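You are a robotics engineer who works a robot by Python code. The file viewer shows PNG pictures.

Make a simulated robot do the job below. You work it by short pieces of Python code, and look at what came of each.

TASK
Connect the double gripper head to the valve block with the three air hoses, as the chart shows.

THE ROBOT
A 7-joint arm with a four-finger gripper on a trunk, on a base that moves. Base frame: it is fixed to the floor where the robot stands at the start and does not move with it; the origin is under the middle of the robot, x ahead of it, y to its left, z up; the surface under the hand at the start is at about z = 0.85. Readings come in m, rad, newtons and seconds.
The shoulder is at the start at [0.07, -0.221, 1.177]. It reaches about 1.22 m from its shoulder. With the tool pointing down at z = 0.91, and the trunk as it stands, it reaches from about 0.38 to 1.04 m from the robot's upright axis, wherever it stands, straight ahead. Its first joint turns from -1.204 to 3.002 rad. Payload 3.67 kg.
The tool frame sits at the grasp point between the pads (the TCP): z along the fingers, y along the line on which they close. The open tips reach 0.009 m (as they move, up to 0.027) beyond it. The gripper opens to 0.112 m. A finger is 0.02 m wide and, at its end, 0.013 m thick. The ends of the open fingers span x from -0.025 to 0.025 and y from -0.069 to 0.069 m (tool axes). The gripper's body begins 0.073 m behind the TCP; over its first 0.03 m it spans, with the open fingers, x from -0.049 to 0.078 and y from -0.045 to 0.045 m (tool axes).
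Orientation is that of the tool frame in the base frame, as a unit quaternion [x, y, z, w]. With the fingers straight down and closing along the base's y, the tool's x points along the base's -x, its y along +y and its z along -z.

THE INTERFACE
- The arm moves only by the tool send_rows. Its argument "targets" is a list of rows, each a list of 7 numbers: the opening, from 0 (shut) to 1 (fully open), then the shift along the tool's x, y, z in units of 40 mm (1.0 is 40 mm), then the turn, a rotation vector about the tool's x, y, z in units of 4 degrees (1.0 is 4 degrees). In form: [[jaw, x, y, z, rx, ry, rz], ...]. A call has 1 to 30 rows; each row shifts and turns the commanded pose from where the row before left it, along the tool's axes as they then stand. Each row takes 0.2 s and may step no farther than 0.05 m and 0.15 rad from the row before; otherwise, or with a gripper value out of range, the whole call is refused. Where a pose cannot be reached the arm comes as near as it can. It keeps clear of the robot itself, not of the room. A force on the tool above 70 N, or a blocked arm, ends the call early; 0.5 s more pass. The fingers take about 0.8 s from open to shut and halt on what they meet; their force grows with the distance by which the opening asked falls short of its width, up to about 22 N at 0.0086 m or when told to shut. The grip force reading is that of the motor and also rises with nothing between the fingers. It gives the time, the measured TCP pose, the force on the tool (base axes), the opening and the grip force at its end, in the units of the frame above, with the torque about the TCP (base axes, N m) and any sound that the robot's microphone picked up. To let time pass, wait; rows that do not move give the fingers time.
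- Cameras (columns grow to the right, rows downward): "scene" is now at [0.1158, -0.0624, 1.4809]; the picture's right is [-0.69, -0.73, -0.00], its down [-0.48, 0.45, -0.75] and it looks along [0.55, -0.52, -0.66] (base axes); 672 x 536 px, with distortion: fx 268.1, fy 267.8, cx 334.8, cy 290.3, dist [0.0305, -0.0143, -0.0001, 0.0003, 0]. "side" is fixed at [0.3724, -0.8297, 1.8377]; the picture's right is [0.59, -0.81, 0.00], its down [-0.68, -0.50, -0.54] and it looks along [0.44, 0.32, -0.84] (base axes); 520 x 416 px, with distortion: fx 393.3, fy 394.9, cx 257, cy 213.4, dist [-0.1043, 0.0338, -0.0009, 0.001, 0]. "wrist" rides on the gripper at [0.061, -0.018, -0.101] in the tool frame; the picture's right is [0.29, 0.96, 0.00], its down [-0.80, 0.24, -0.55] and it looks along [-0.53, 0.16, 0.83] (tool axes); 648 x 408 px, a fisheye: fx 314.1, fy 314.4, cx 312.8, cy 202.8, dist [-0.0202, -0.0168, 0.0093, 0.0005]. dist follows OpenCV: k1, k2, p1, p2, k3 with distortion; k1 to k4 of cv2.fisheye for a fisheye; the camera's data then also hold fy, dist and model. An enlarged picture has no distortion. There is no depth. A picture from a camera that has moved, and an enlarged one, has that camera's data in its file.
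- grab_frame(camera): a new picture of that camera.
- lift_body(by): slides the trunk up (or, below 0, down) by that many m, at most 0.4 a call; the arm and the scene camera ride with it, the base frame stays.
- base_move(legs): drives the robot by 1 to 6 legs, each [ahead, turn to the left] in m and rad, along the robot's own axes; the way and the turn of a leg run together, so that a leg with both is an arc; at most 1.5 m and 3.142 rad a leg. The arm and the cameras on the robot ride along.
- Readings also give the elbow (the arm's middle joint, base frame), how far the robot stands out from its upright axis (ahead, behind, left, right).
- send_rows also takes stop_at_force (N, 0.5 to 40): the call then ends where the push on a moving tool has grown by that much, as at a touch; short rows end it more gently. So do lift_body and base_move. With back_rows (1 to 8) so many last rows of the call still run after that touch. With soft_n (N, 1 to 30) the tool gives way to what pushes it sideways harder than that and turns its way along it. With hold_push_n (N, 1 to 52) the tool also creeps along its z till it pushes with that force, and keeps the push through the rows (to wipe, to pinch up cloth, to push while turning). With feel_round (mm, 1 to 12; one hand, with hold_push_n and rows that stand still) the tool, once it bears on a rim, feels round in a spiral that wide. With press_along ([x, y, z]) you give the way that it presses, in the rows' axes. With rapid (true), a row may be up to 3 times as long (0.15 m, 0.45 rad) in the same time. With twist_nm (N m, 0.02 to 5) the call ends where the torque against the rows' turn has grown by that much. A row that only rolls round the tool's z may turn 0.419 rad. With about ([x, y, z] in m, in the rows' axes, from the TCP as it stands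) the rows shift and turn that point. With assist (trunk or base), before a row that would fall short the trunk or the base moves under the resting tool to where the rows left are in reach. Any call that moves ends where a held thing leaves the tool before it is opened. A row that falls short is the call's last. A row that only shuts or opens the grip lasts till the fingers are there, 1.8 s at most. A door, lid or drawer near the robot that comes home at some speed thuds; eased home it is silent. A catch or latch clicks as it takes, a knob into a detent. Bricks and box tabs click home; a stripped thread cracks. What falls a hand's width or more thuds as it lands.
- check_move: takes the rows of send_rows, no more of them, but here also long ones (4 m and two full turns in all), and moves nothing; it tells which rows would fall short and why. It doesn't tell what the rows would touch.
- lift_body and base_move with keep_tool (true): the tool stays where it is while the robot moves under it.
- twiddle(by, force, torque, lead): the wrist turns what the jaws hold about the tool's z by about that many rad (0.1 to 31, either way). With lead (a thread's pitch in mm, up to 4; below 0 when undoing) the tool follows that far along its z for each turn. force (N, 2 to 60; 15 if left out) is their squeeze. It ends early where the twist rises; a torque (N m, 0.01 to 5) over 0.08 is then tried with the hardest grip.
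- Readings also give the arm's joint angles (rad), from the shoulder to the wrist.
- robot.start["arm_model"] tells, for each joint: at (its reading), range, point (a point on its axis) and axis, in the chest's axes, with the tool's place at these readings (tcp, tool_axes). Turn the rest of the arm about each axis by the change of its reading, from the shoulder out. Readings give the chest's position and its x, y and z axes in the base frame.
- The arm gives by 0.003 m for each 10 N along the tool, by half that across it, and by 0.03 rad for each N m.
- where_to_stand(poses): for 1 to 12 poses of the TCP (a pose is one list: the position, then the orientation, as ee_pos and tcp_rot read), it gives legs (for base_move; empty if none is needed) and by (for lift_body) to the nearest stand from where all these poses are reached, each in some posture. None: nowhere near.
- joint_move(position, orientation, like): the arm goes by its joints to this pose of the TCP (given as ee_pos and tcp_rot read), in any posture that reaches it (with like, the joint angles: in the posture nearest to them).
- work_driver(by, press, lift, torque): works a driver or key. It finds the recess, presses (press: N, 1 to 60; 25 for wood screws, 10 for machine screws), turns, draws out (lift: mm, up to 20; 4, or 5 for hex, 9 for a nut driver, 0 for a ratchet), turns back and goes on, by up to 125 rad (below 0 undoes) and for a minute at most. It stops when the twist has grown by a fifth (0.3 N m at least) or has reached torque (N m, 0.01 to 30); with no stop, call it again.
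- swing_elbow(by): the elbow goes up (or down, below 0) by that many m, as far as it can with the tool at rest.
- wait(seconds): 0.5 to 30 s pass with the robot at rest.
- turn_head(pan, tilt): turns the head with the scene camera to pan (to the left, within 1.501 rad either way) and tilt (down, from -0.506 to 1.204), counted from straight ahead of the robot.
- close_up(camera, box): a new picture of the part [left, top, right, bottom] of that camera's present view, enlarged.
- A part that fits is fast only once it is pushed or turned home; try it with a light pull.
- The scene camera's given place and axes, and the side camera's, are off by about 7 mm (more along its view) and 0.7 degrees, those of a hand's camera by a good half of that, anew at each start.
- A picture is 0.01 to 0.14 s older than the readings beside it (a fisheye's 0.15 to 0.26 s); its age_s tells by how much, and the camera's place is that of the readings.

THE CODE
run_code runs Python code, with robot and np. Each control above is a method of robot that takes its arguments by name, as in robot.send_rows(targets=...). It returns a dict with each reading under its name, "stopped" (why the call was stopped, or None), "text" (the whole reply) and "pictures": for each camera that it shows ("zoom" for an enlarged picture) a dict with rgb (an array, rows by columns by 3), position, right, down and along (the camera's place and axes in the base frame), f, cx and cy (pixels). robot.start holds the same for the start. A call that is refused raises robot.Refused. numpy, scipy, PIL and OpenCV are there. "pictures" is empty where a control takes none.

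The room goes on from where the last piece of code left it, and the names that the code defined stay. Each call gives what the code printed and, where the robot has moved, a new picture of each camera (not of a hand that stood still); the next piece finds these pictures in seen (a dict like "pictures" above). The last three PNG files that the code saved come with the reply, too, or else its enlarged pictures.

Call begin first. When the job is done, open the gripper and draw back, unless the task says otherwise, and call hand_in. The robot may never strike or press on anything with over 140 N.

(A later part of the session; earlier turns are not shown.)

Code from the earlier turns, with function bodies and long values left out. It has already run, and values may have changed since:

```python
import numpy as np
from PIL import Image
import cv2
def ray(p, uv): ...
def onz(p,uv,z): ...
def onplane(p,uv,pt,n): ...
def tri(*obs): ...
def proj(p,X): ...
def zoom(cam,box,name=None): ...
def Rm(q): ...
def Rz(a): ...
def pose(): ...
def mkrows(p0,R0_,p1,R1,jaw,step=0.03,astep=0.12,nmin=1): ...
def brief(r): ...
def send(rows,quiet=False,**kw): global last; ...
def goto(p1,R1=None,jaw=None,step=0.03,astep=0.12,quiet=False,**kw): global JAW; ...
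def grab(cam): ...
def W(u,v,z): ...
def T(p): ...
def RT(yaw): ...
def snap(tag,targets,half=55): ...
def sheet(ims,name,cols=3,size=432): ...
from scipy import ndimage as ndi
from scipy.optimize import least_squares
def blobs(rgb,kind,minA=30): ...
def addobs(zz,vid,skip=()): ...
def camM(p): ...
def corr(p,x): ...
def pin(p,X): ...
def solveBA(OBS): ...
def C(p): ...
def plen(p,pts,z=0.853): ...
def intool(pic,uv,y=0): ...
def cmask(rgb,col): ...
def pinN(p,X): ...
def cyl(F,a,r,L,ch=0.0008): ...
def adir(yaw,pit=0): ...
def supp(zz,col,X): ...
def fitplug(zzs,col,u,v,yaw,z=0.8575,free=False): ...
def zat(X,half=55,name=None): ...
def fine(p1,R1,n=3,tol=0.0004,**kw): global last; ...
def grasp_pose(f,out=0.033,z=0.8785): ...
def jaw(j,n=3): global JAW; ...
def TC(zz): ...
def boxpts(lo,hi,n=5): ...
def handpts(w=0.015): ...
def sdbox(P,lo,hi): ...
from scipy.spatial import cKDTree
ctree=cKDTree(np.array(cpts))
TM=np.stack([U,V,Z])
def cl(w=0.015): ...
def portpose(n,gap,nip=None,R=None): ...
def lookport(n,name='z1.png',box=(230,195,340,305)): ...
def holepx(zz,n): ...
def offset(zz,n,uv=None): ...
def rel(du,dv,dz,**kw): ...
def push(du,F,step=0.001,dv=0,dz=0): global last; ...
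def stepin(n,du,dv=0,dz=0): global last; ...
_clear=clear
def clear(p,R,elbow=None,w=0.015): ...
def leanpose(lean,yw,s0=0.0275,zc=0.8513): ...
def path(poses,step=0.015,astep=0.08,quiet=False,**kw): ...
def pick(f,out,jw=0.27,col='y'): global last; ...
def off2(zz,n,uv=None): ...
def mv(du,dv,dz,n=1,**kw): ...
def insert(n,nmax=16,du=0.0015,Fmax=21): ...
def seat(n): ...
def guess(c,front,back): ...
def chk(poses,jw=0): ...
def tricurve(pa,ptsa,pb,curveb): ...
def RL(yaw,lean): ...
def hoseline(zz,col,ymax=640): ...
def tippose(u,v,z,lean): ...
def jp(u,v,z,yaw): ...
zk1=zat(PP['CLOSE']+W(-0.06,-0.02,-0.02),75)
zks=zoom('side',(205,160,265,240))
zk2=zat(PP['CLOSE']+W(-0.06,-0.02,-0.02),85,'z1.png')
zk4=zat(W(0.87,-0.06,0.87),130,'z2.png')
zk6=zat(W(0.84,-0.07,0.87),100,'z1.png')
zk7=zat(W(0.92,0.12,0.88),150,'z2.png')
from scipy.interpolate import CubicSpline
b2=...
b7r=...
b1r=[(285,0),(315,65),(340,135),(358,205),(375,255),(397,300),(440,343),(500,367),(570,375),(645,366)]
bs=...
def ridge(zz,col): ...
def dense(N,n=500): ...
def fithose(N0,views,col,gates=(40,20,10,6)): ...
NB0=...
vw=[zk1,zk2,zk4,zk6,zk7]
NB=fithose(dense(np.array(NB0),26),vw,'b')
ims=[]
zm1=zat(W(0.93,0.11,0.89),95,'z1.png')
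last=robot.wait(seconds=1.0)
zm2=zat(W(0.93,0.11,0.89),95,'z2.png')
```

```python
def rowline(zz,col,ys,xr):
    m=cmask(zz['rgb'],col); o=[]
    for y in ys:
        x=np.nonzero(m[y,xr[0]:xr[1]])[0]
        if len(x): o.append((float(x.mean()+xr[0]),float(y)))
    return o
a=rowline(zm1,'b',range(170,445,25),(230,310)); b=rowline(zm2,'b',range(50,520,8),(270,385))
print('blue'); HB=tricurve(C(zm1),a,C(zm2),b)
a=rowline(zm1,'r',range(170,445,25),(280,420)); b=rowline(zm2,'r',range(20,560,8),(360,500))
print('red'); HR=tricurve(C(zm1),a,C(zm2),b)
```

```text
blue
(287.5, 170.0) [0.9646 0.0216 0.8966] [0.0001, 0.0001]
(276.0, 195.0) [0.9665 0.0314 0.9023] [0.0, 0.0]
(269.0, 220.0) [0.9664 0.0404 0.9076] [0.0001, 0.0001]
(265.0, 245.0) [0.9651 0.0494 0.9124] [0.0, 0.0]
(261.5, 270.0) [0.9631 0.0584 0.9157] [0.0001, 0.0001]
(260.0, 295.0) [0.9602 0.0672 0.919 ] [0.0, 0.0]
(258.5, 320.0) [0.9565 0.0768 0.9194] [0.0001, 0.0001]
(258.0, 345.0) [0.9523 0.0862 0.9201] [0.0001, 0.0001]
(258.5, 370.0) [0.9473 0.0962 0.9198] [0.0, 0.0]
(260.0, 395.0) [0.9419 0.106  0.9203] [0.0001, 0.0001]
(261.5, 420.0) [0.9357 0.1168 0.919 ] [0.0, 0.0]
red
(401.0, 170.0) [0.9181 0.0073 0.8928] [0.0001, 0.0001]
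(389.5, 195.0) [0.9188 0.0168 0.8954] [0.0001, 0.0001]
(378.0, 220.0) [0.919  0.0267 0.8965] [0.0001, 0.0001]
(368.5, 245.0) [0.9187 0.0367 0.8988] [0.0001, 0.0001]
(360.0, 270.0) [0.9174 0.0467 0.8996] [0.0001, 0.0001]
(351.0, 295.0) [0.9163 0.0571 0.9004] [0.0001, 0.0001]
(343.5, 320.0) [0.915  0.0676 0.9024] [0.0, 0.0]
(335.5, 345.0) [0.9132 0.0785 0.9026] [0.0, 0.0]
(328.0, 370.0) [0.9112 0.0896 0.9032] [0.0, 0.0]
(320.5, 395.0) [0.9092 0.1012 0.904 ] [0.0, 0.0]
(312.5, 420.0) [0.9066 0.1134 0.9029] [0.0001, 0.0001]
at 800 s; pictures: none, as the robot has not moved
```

```python
YW=np.radians(-82)
for z in (1.10,1.05,1.0,0.96,0.937):
    print(z,clear(W(0.951,0.092,z),RT(YW),last['elbow'],0.03))
for P in ((0.947,0.12,1.0),(0.947,0.17,1.06),(0.947,0.22,1.12)):
    print(P,clear(W(*P),RT(-np.pi/2),last['elbow'],0.006))
chk([(W(0.96,0.12,1.21),RT(0)),(W(0.96,0.12,1.21),RT(YW)),(W(0.951,0.092,0.937),RT(YW)),(W(0.947,0.27,1.12),RT(-np.pi/2))],0.27)
path([(W(0.96,0.12,1.21),RT(0)),(W(0.96,0.12,1.21),RT(YW))],step=0.02,astep=0.13)
jaw(0.27,3)
cl(0.03)
```

```text
1.1 [(37, 'knuck', 'chart'), (46, 'fing', 'jawL'), (49, 'fing', 'chart'), (64, 'body', 'chart')]
1.05 [(28, 'fing', 'jawL'), (29, 'knuck', 'jawL'), (30, 'body', 'chart'), (35, 'fing', 'baseL')]
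1.0 [(12, 'fing', 'chuckL'), (16, 'fing', 'baseL'), (16, 'knuck', 'jawL'), (18, 'knuck', 'baseL')]
0.96 [(0, 'knuck', 'chuckL'), (4, 'knuck', 'baseL'), (9, 'body', 'jawL'), (10, 'fing', 'plate')]
0.937 [(0, 'knuck', 'chuckL'), (3, 'knuck', 'plate'), (4, 'knuck', 'baseL'), (7, 'knuck', 'head')]
(0.947, 0.12, 1.0) [(28, 'body', 'chart'), (28, 'knuck', 'baseL'), (29, 'knuck', 'chuckL'), (30, 'knuck', 'jawL')]
(0.947, 0.17, 1.06) [(34, 'body', 'chart'), (37, 'knuck', 'chart'), (55, 'cam', 'chart'), (62, 'box', 'chart')]
(0.947, 0.22, 1.12) [(41, 'knuck', 'chart'), (63, 'fing', 'chart'), (83, 'body', 'chart'), (101, 'box', 'chart')]
17 every row is in reach
t 805.8 pos [ 0.9382 -0.2353  1.2108] q [0.784 0.621 0.003 0.001] F [0.7, -0.7, -0.3] T [-0.02, 0.03, 0.03] w 0.0557 g 0.1 stop: None
    ["joints allow a turn about the tool's z of: [1.222, -5.585]"]
t 806.8 pos [ 0.9402 -0.2345  1.2099] q [0.781 0.625 0.002 0.001] F [-0.6, -0.3, 0.4] T [0.02, -0.02, -0.02] w 0.03 g 0.0 stop: None
    ['mean force: [0.09, 0.01, 0.03]', "joints allow a turn about the tool's z of: [1.222, -5.585]"]
at [0.9615 0.1204 1.2099] clear [(90, 'fing', 'chart'), (114, 'knuck', 'chart'), (150, 'fing', 'jawL'), (171, 'body', 'chart')] elbow [ 0.6388 -0.0868  1.7294]
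at 807 s; pictures: scene, wrist, side
```

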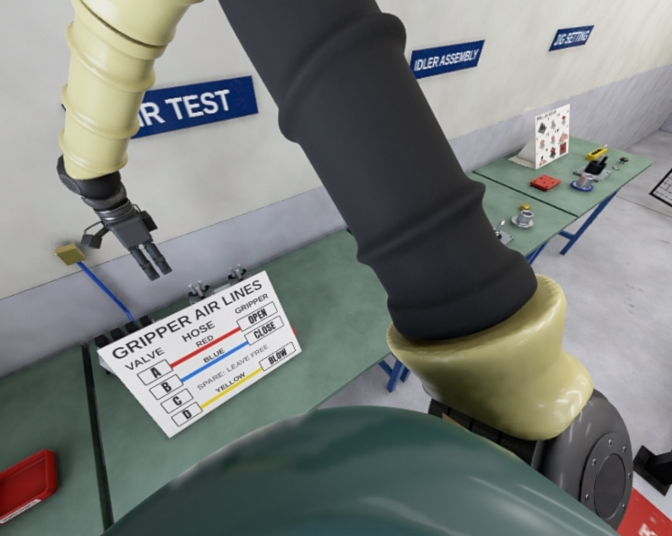

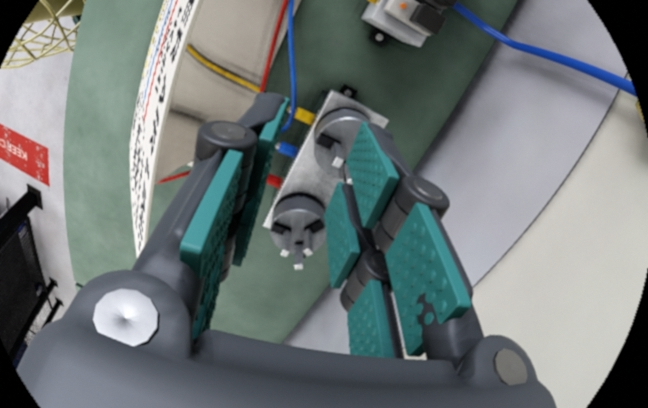

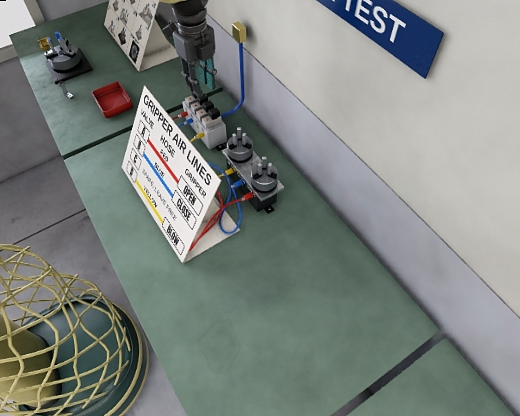

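```python
def clr(p,R,e,w):
    return clear(p,R,e,w), _clear(p,R,e,w)
el=W(0.66,-0.15,1.50)
for P in ((0.943,0.106,0.937),(0.943,0.106,1.0),(0.943,0.106,1.04)):
    p=W(*P);R=RT(YW); wc=p-R[:,2]*0.2215
    print(P,clear(p,R,el,0.03),'ball',ctree.query(T(wc))[0]-0.048)
path([(W(0.957,0.115,1.10),RT(YW)),(W(0.952,0.11,1.0),RT(YW))],step=0.012,stop_at_force=4)
cl(0.03)
zn1=zoom('side',(165,110,285,250),'z1.png')
```

```text
(0.943, 0.106, 0.937) [(6, 'knuck', 'plate'), (10, 'knuck', 'head'), (11, 'knuck', 'chuckL'), (16, 'knuck', 'baseL')] ball 0.034840069050727396
(0.943, 0.106, 1.0) [(22, 'body', 'chart'), (23, 'cam', 'chart'), (23, 'fing', 'chuckL'), (24, 'knuck', 'baseL')] ball 0.07922608632009893
(0.943, 0.106, 1.04) [(22, 'body', 'chart'), (29, 'cam', 'chart'), (29, 'knuck', 'chart'), (30, 'knuck', 'jawL')] ball 0.11394590776036694
t 815.8 pos [ 0.924  -0.2402  0.9995] q [ 0.785  0.62  -0.001 -0.001] F [-0.6, -0.8, -0.3] T [-0.02, -0.02, -0.02] w 0.03 g 0.2 stop: None
    ["joints allow a turn about the tool's z of: [1.396, -5.585]"]
at [0.9484 0.1092 0.9995] clear [(19, 'fing', 'chuckL'), (23, 'fing', 'baseL'), (23, 'knuck', 'baseL'), (24, 'knuck', 'jawL')] elbow [ 0.7163 -0.0533  1.6103]
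at 816 s; pictures: scene, wrist, side, z1.png
```

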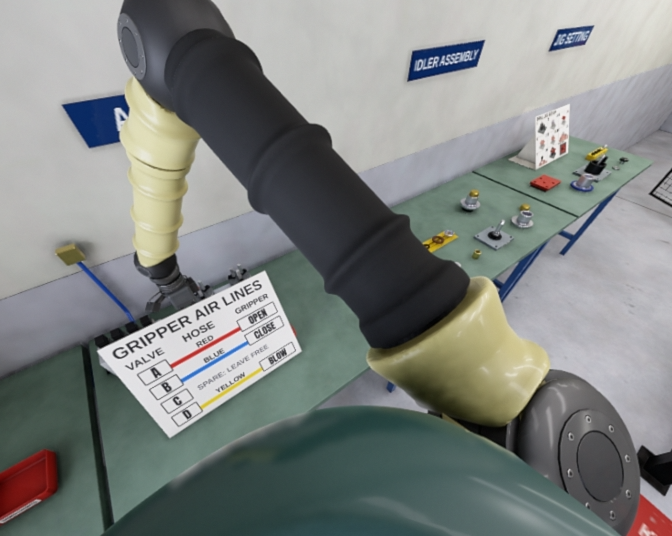

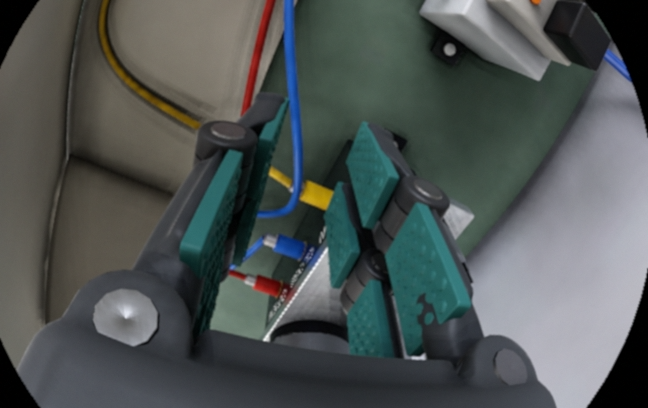

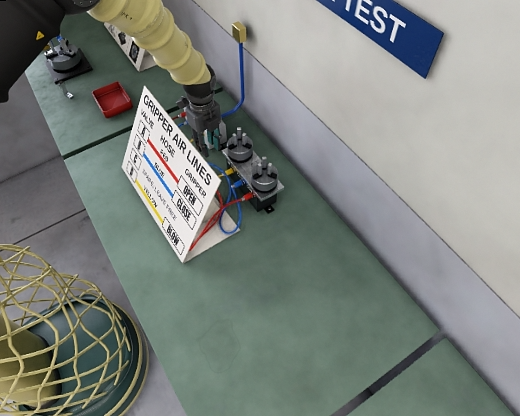

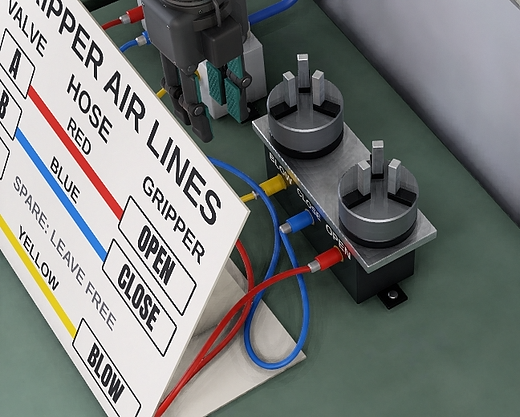

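```python
goto(W(0.942,0.106,0.958),RT(YW),step=0.006,stop_at_force=3)
cl(0.03)
zn=zoom('wrist',(220,40,420,240),'z1.png')
p,R=pose()
print(((HB-p)@R).round(4))
```

```text
t 817.8 pos [ 0.9198 -0.2411  0.9581] q [ 0.785  0.619 -0.001 -0.001] F [-0.4, -0.3, 0.3] T [0.0, -0.04, 0.01] w 0.03 g 0.1 stop: None
    ["joints allow a turn about the tool's z of: [1.396, -5.585]"]
at [0.9448 0.1069 0.9581] clear [(10, 'knuck', 'chuckL'), (15, 'knuck', 'baseL'), (16, 'fing', 'plate'), (17, 'fing', 'head')] elbow [ 0.7281 -0.044   1.5832]
[[-0.0872  0.0084  0.0615]
 [-0.0777  0.0115  0.0558]
 [-0.0687  0.0127  0.0505]
 [-0.0597  0.0125  0.0456]
 [-0.0505  0.0117  0.0424]
 [-0.0413  0.0101  0.0391]
 [-0.0313  0.0076  0.0387]
 [-0.0215  0.0048  0.038 ]
 [-0.0109  0.0011  0.0383]
 [-0.0004 -0.003   0.0378]
 [ 0.0111 -0.0077  0.0391]]
at 818 s; pictures: scene, wrist, side, z1.png
```

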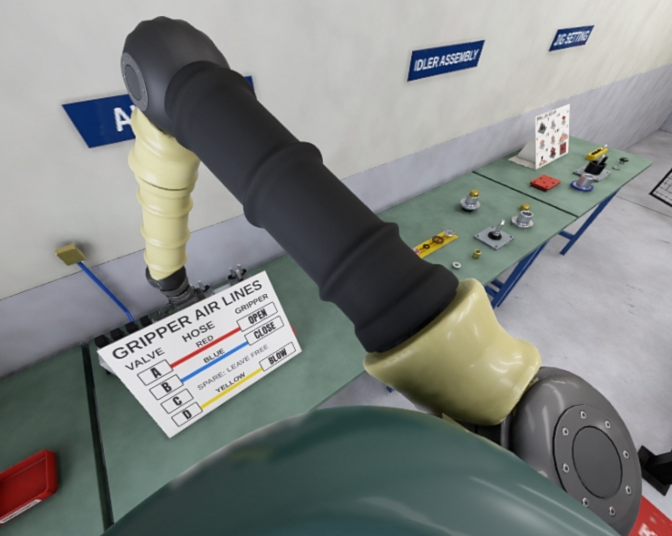

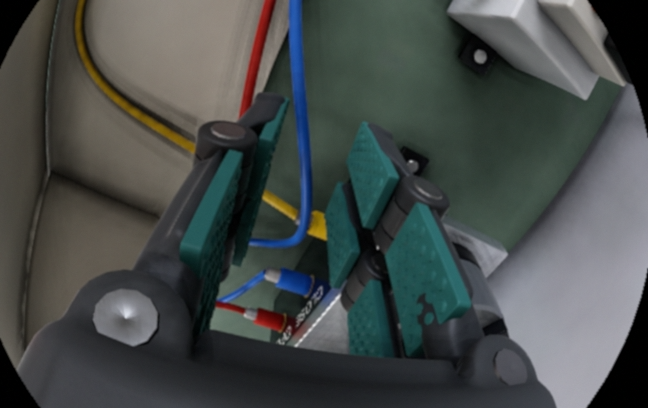

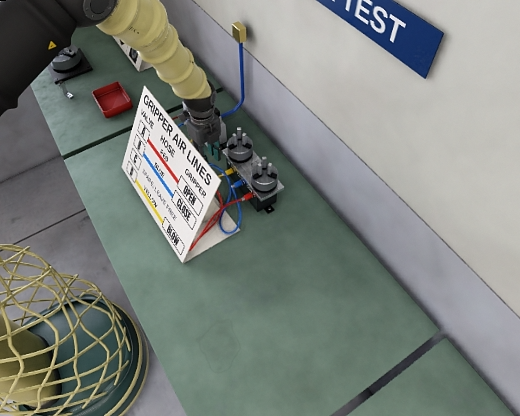

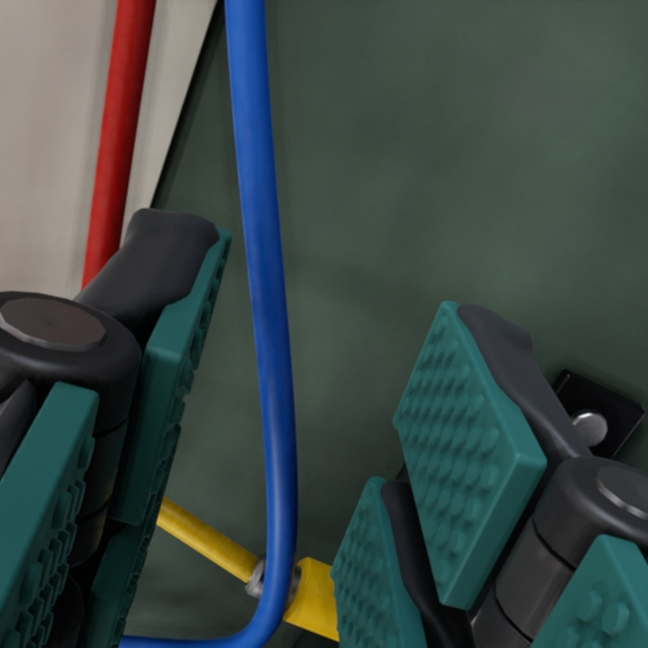

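```python
mv(-0.004,0,0)
print(T(pose()[0]))
p,R=pose()
goto(p+W(0,0,0.936-p[2]),R,step=0.005,stop_at_force=3)
cl(0.03)
zn=zoom('wrist',(220,40,420,240),'z1.png')
```

```text
[0.9398 0.1062 0.9594]
t 819.9 pos [ 0.915  -0.2396  0.934 ] q [ 0.783  0.623  0.    -0.001] F [0.3, -0.1, -0.4] T [0.01, 0.0, 0.0] w 0.03 g 0.0 stop: None
    ["joints allow a turn about the tool's z of: [1.396, -5.585]"]
at [0.9398 0.1066 0.934 ] clear [(9, 'knuck', 'plate'), (10, 'knuck', 'head'), (14, 'knuck', 'chuckL'), (19, 'knuck', 'baseL')] elbow [ 0.732  -0.0395  1.5674]
at 820 s; pictures: scene, wrist, side, z1.png
```

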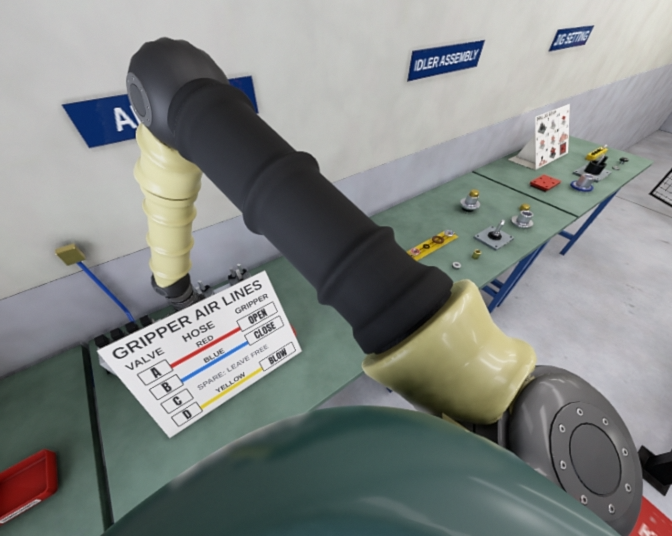

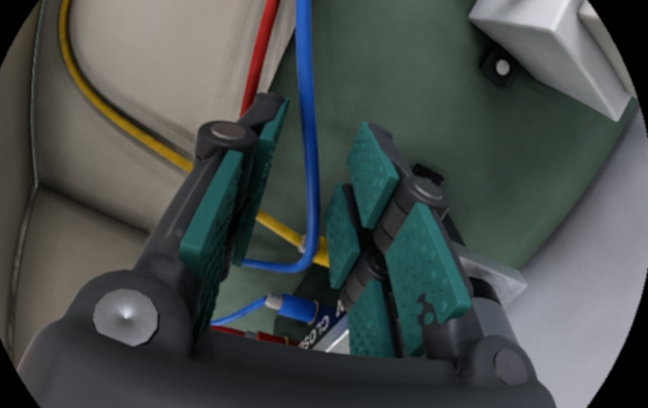

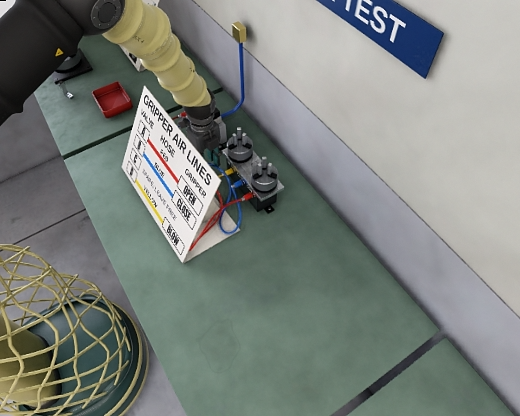

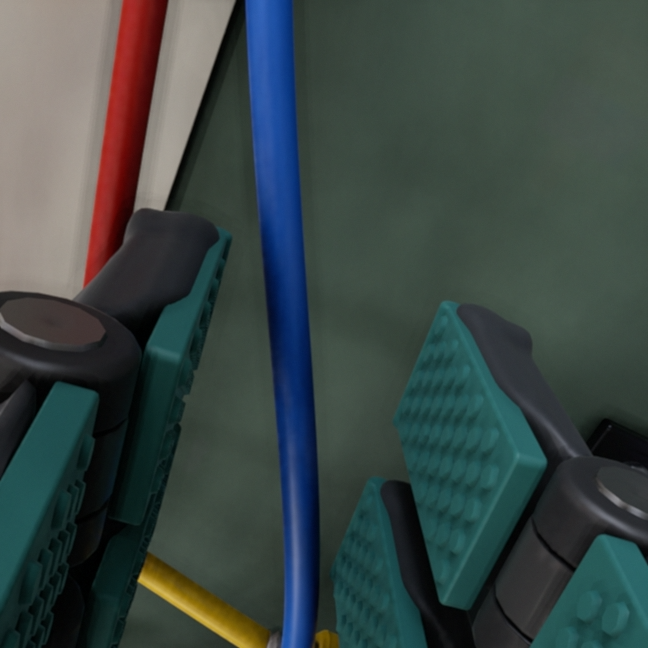

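```python
jaw(0.014/0.112,3)
jaw(0.0075/0.112,3)
jaw(0.003/0.112,4)
zn=zoom('wrist',(220,40,420,240),'z1.png')
```

```text
t 825.5 pos [ 0.915  -0.2401  0.9341] q [ 0.783  0.623  0.    -0.001] F [0.1, -0.7, -0.3] T [0.01, 0.02, 0.0] w 0.0137 g 0.0 stop: None
    ['mean force: [-0.04, 0.02, 0.06]', "joints allow a turn about the tool's z of: [1.396, -5.585]"]
t 831.1 pos [ 0.9159 -0.2407  0.9339] q [ 0.783  0.623  0.    -0.001] F [-1.0, -0.2, -0.6] T [0.01, 0.04, -0.01] w 0.0066 g 0.0 stop: None
    ['mean force: [0.02, 0.02, -0.02]', "joints allow a turn about the tool's z of: [1.396, -5.585]"]
t 832.3 pos [ 0.9139 -0.2389  0.935 ] q [ 0.782  0.623  0.    -0.002] F [0.0, -0.6, -0.3] T [0.02, 0.0, 0.01] w 0.0056 g 7.2 stop: None
    ['mean force: [0.02, -0.13, -0.13]', "joints allow a turn about the tool's z of: [1.396, -5.585]"]
at 832 s; pictures: scene, wrist, side, z1.png
```

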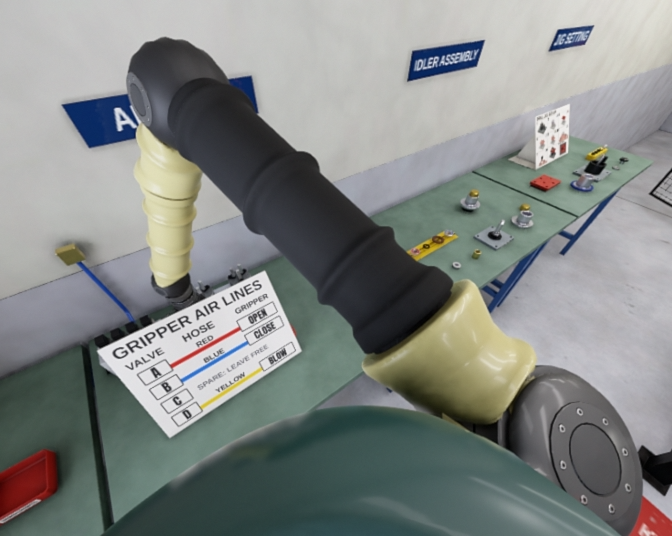

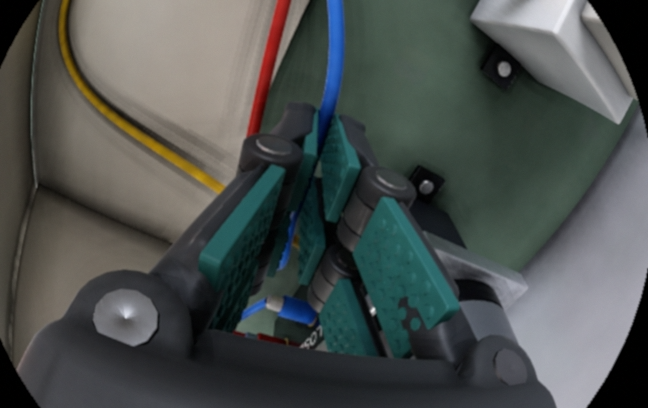

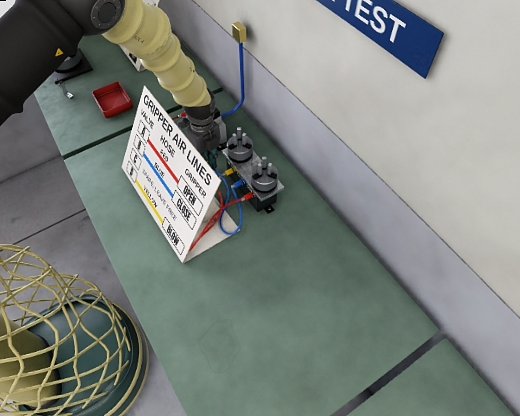

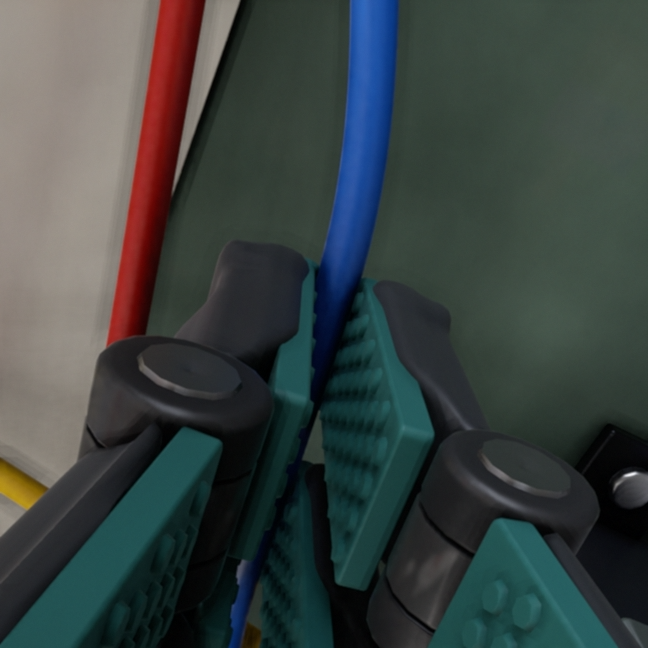

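```python
R90=RT(-np.pi/2)
path([(W(0.940,0.11,0.97),RT(YW)),(W(0.943,0.125,1.0),R90)],step=0.008,stop_at_force=2.5)
cl(0.006)
zoom('side',(165,110,285,250),'z1.png')
if not last['stopped']:
    path([(W(0.945,0.17,1.06),R90)],step=0.008,stop_at_force=2.5)
    cl(0.006)
    zoom('side',(165,110,285,250),'z2.png')
```

```text
t 835.5 pos [ 0.9265 -0.2242  1.0012] q [0.826 0.564 0.002 0.002] F [0.1, 0.4, -1.4] T [-0.02, 0.0, -0.01] w 0.0056 g 7.3 stop: None
    ["joints allow a turn about the tool's z of: [1.047, -5.76]"]
at [0.945  0.1251 1.0012] clear [(25, 'body', 'chart'), (32, 'knuck', 'chuckL'), (33, 'knuck', 'baseL'), (35, 'cam', 'chart')] elbow [ 0.7088 -0.0265  1.613 ]
t 839.0 pos [ 0.9418 -0.1825  1.0575] q [0.826 0.564 0.    0.002] F [-0.5, -0.5, 0.3] T [-0.02, -0.03, 0.04] w 0.0056 g 7.1 stop: None
    ["joints allow a turn about the tool's z of: [0.698, -5.76]"]
at [0.9442 0.1695 1.0575] clear [(30, 'body', 'chart'), (33, 'knuck', 'chart'), (51, 'cam', 'chart'), (58, 'box', 'chart')] elbow [ 0.6851 -0.0102  1.6442]
at 839 s; pictures: scene, wrist, side, z1.png, z2.png
```

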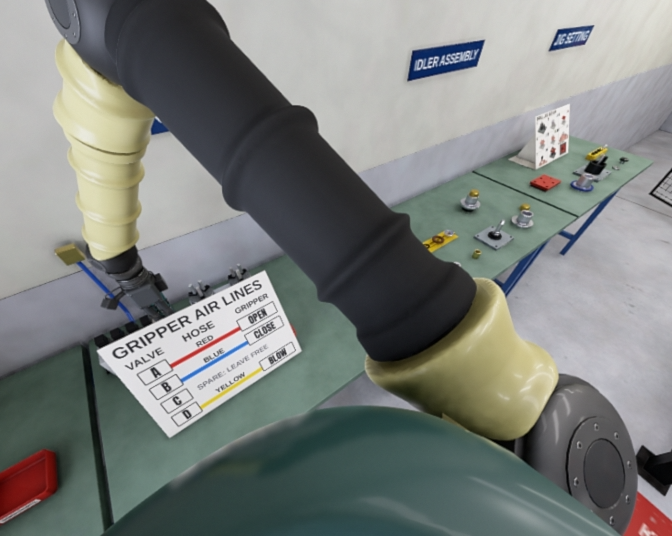

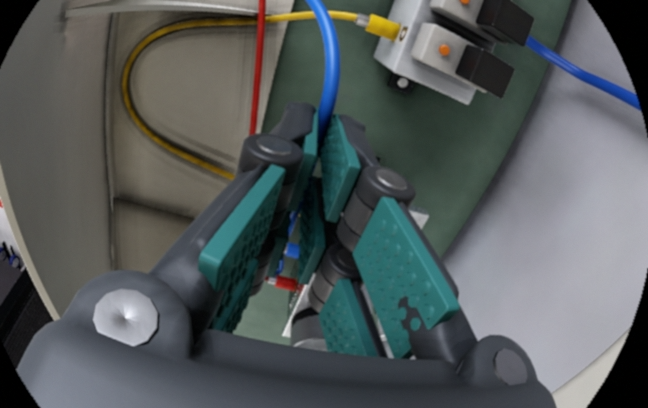

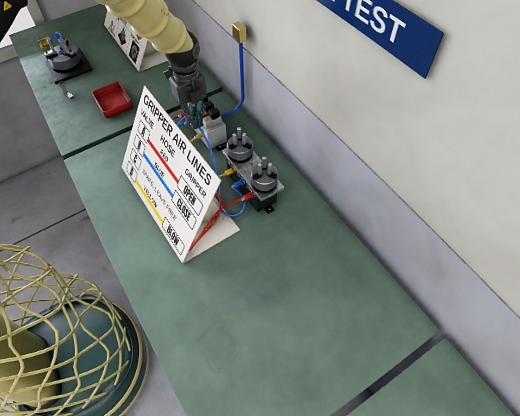

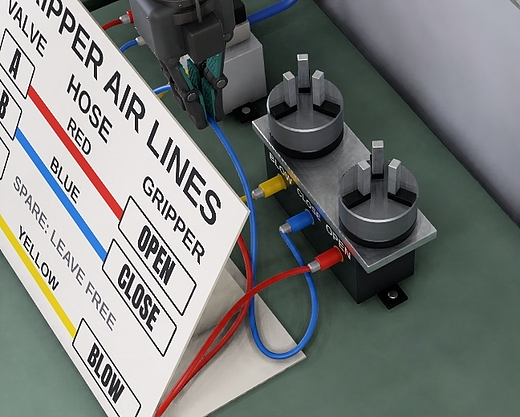

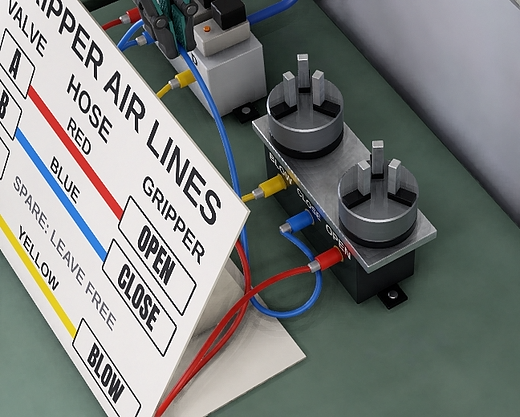

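```python
path([(W(0.942,0.21,1.10),R90)],step=0.008,stop_at_force=2.5)
cl(0.006)
zoom('side',(165,110,285,250),'z1.png')
if not last['stopped']:
    path([(W(0.94,0.255,1.12),R90)],step=0.008,stop_at_force=2.5)
    cl(0.006)
    zoom('side',(165,110,285,250),'z2.png')
```

```text
t 841.8 pos [ 0.9546 -0.1425  1.1008] q [ 0.823  0.568 -0.001 -0.003] F [0.2, -0.2, -0.9] T [-0.01, 0.04, 0.01] w 0.0056 g 7.3 stop: None
    ["joints allow a turn about the tool's z of: [0.524, -5.76]"]
at [0.9417 0.2114 1.1008] clear [(33, 'knuck', 'chart'), (57, 'fing', 'chart'), (64, 'body', 'chart'), (83, 'box', 'chart')] elbow [0.6751 0.004  1.6622]
t 844.1 pos [ 0.9685 -0.1011  1.1199] q [ 0.826  0.564 -0.001  0.002] F [-0.7, 0.1, 0.6] T [0.01, -0.02, 0.0] w 0.0056 g 6.8 stop: None
    ["joints allow a turn about the tool's z of: [0.349, -5.76]"]
at [0.9398 0.255  1.1199] clear [(35, 'knuck', 'chart'), (57, 'fing', 'chart'), (81, 'body', 'chart'), (98, 'box', 'chart')] elbow [0.6689 0.0138 1.6604]
at 844 s; pictures: scene, wrist, side, z1.png, z2.png
```

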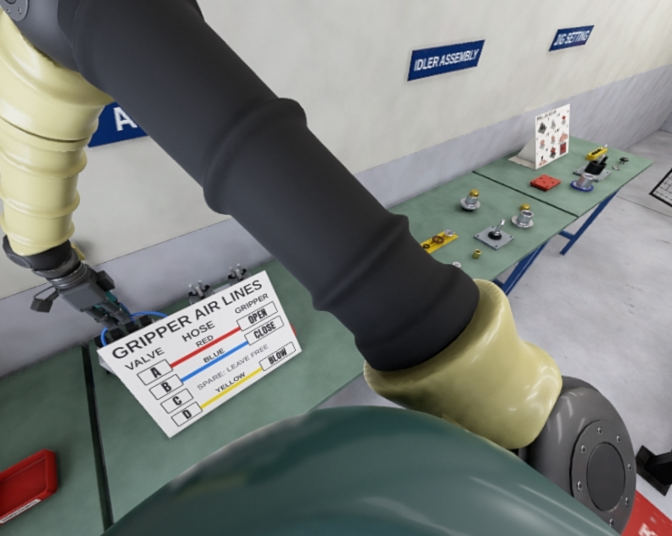

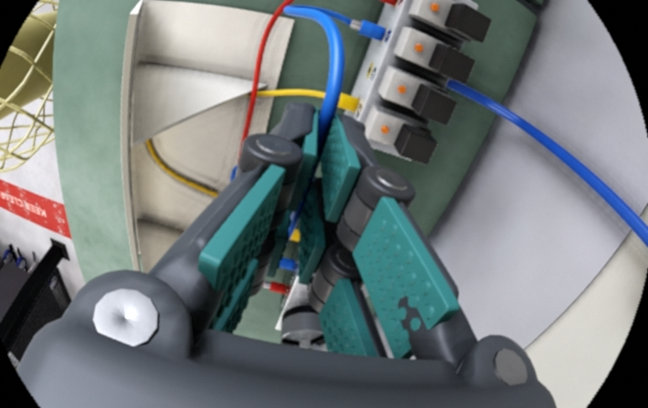

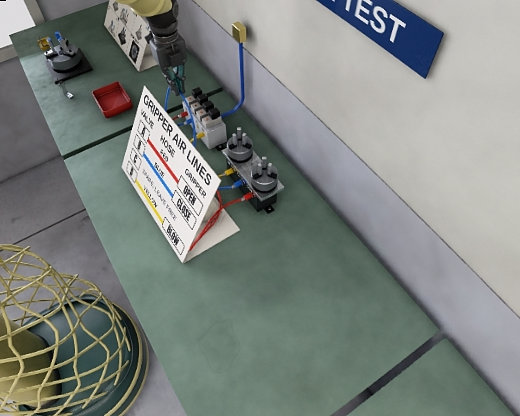

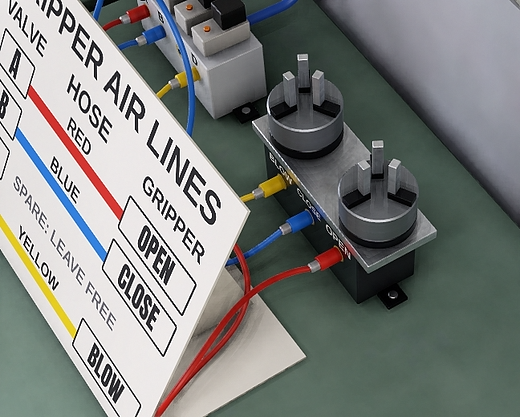

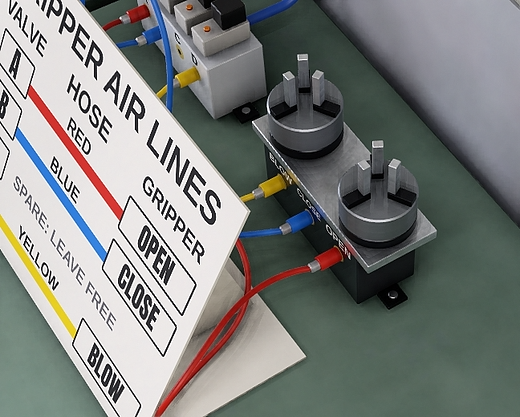

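```python
path([(W(0.94,0.22,1.09),R90),(W(0.938,0.205,1.05),R90)],step=0.008,stop_at_force=2.5)
cl(0.006)
zoom('side',(165,110,285,250),'z1.png')
if not last['stopped']:
    path([(W(0.938,0.19,1.0),R90)],step=0.008,stop_at_force=2.5)
    cl(0.006)
    zoom('side',(165,110,285,250),'z2.png')
```

```text
t 848.1 pos [ 0.9491 -0.1473  1.0506] q [ 0.826  0.564 -0.001  0.002] F [0.1, 0.7, -0.1] T [0.0, 0.03, 0.04] w 0.0056 g 7.1 stop: None
    ["joints allow a turn about the tool's z of: [0.698, -5.76]"]
at [0.9383 0.2049 1.0506] clear [(23, 'body', 'chart'), (30, 'knuck', 'chart'), (43, 'cam', 'chart'), (52, 'box', 'chart')] elbow [0.6917 0.0006 1.6311]
t 850.8 pos [ 0.9432 -0.1609  0.9992] q [ 0.823  0.568 -0.001 -0.003] F [-0.4, 0.6, 0.0] T [0.01, 0.0, 0.01] w 0.0056 g 7.0 stop: None
    ["joints allow a turn about the tool's z of: [0.873, -5.76]"]
at [0.9377 0.1901 0.9992] clear [(22, 'body', 'chart'), (31, 'cam', 'chart'), (47, 'fing', 'pilot'), (47, 'knuck', 'chart')] elbow [ 0.7071 -0.0044  1.5961]
at 851 s; pictures: scene, wrist, side, z1.png, z2.png
```

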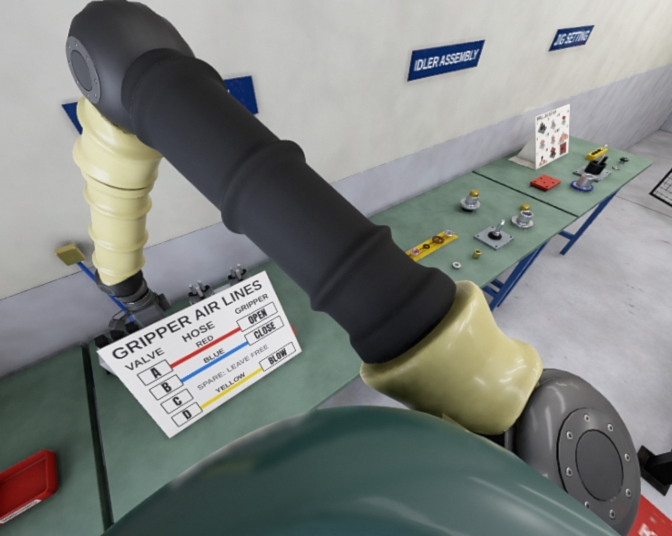

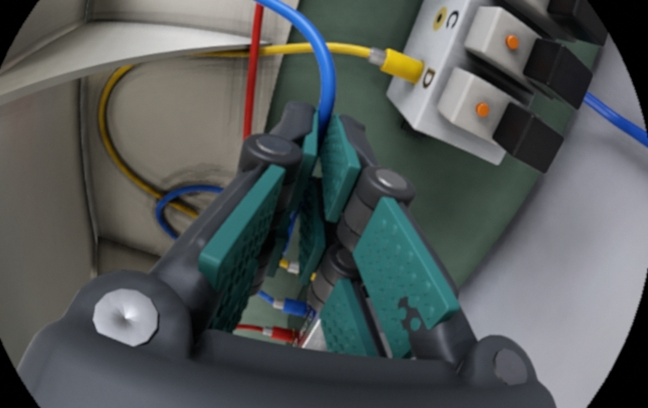

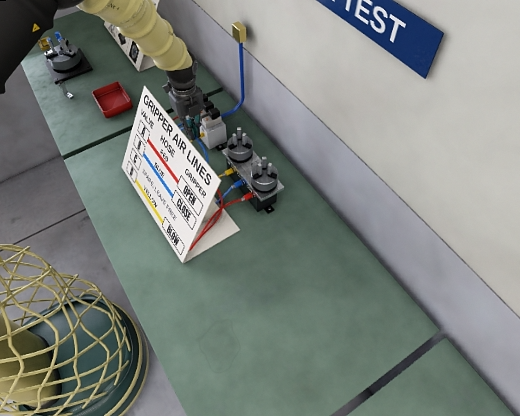

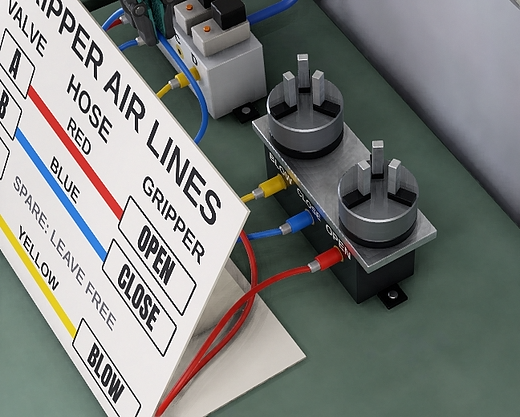

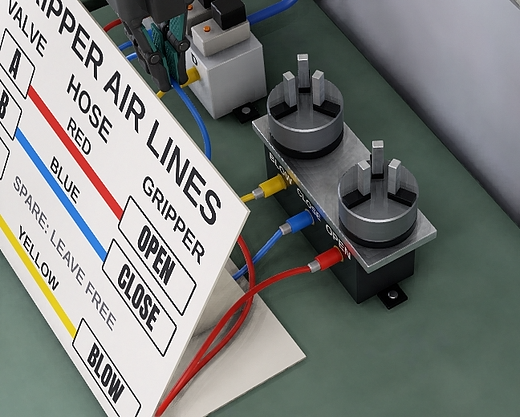

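```python
print(clear(W(0.94,0.20,0.95),R90,last['elbow'],0.025))
path([(W(0.94,0.20,0.952),R90)],step=0.006,stop_at_force=2.5)
cl(0.006)
zoom('side',(165,110,285,250),'z1.png');
```

```text
[(18, 'knuck', 'pilot'), (27, 'fing', 'valve'), (28, 'body', 'chart'), (28, 'knuck', 'valve')]
t 853.1 pos [ 0.9493 -0.1521  0.9517] q [ 0.824  0.566  0.002 -0.002] F [0.3, -0.5, 0.1] T [0.03, 0.05, 0.0] w 0.0056 g 7.6 stop: None
    ["joints allow a turn about the tool's z of: [0.873, -5.76]"]
at [0.9403 0.2005 0.9517] clear [(18, 'knuck', 'pilot'), (28, 'body', 'chart'), (30, 'knuck', 'valve'), (36, 'knuck', 'chart')] elbow [0.7219 0.0163 1.5594]
at 853 s; pictures: scene, wrist, side, z1.png
```

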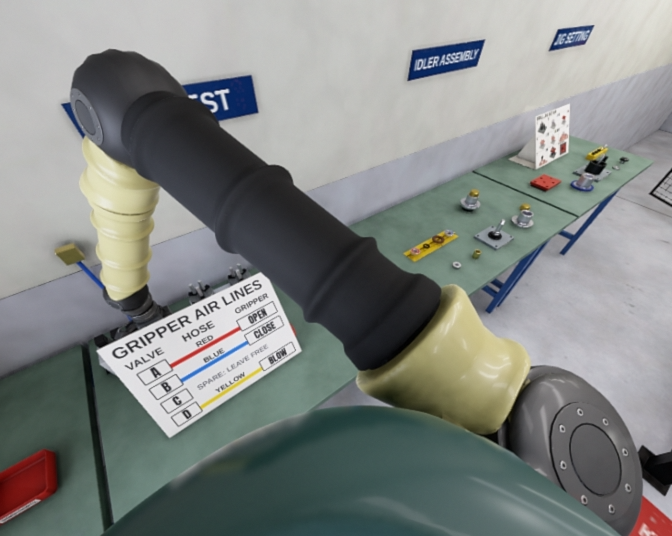

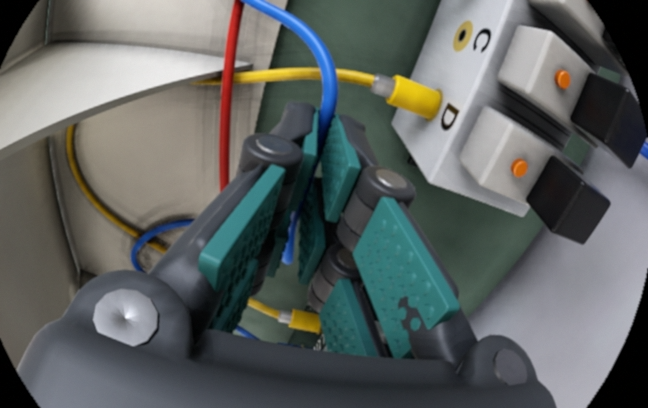

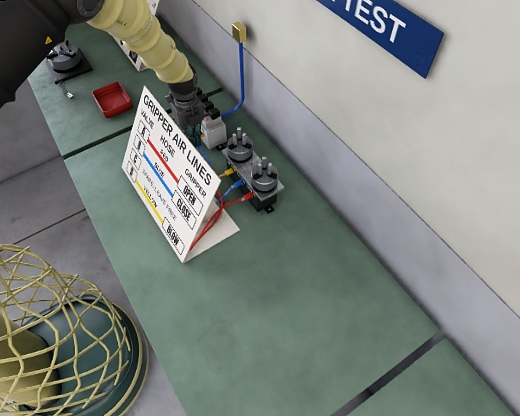

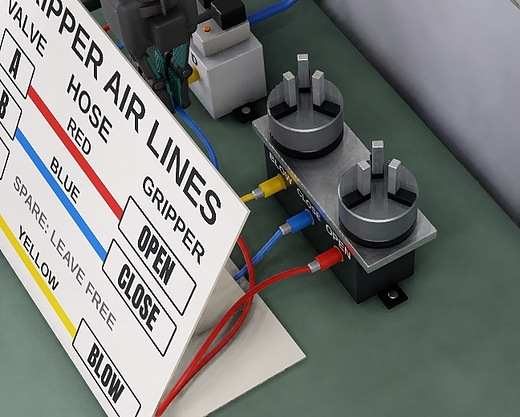

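```python
jaw(0.2,5)
zoom('side',(165,110,285,250),'z1.png')
path([(W(0.943,0.195,0.99),R90),(W(0.95,0.19,1.03),R90)],step=0.008,stop_at_force=2.5)
cl(0.023)
zoom('side',(165,110,285,250),'z2.png');
```

```text
t 854.5 pos [ 0.9493 -0.1522  0.9513] q [ 0.824  0.566  0.002 -0.002] F [0.4, -0.6, 0.3] T [-0.04, -0.01, -0.01] w 0.023 g 0.1 stop: None
    ['mean force: [-0.12, -0.1, -0.02]', "joints allow a turn about the tool's z of: [0.873, -5.76]"]
t 858.1 pos [ 0.9539 -0.1643  1.0309] q [0.826 0.563 0.002 0.002] F [0.1, -0.7, 0.5] T [0.02, -0.03, 0.0] w 0.023 g 0.2 stop: None
    ["joints allow a turn about the tool's z of: [0.873, -5.76]"]
at [0.949  0.1908 1.0309] clear [(32, 'body', 'chart'), (41, 'knuck', 'chart'), (43, 'cam', 'chart'), (51, 'fing', 'coil')] elbow [ 0.7012 -0.0094  1.6194]
at 858 s; pictures: scene, wrist, side, z1.png, z2.png
```

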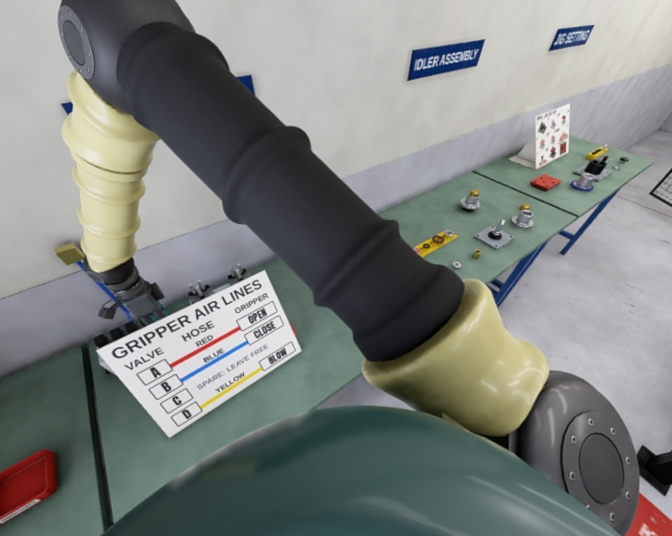

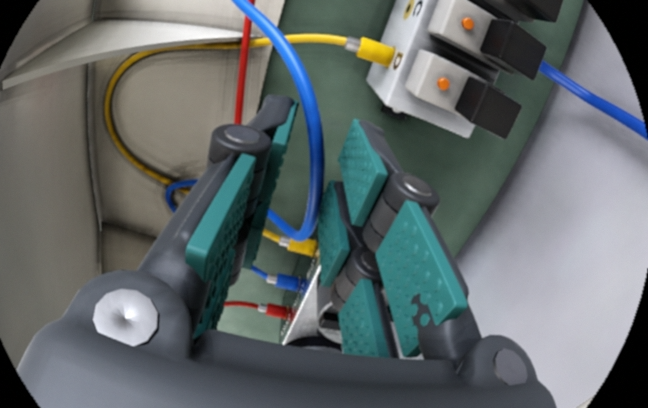

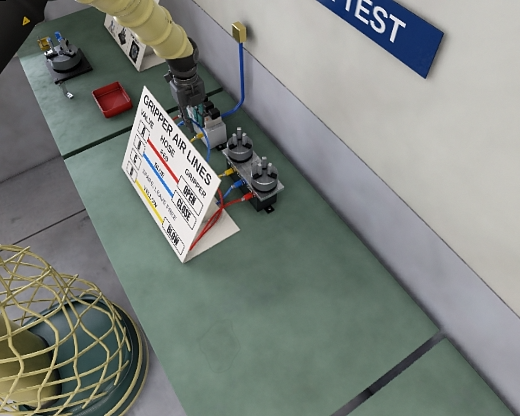

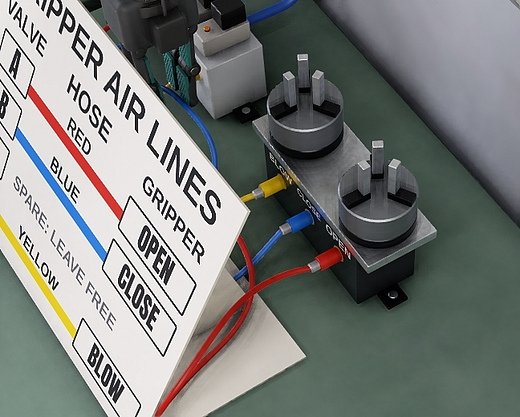

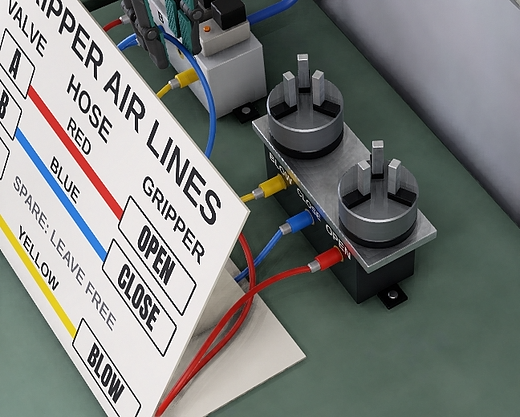

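```python
jaw(0.36,5)
zoom('wrist',(200,20,420,260),'z1.png')
path([(W(0.955,0.19,1.075),R90)],step=0.006,stop_at_force=2.5)
last=robot.wait(seconds=1.5)
cl(0.04)
zoom('side',(155,90,285,250),'z2.png');
```

```text
t 859.5 pos [ 0.954  -0.1639  1.0308] q [0.826 0.563 0.002 0.002] F [1.5, 0.3, 0.5] T [-0.02, -0.01, 0.01] w 0.0406 g 0.0 stop: None
    ['mean force: [-0.08, 0.13, -0.03]', "joints allow a turn about the tool's z of: [0.873, -5.76]"]
t 861.9 pos [ 0.9604 -0.169   1.0764] q [ 0.826  0.563 -0.001  0.002] F [-0.9, 0.1, 0.0] T [-0.03, -0.02, 0.02] w 0.0406 g 0.1 stop: None
    ["joints allow a turn about the tool's z of: [0.873, -5.76]"]
at [0.9565 0.189  1.0765] clear [(47, 'knuck', 'chart'), (52, 'body', 'chart'), (61, 'fing', 'chart'), (67, 'fing', 'coil')] elbow [ 0.6924 -0.0177  1.6386]
at 863 s; pictures: scene, wrist, side, z1.png, z2.png
```

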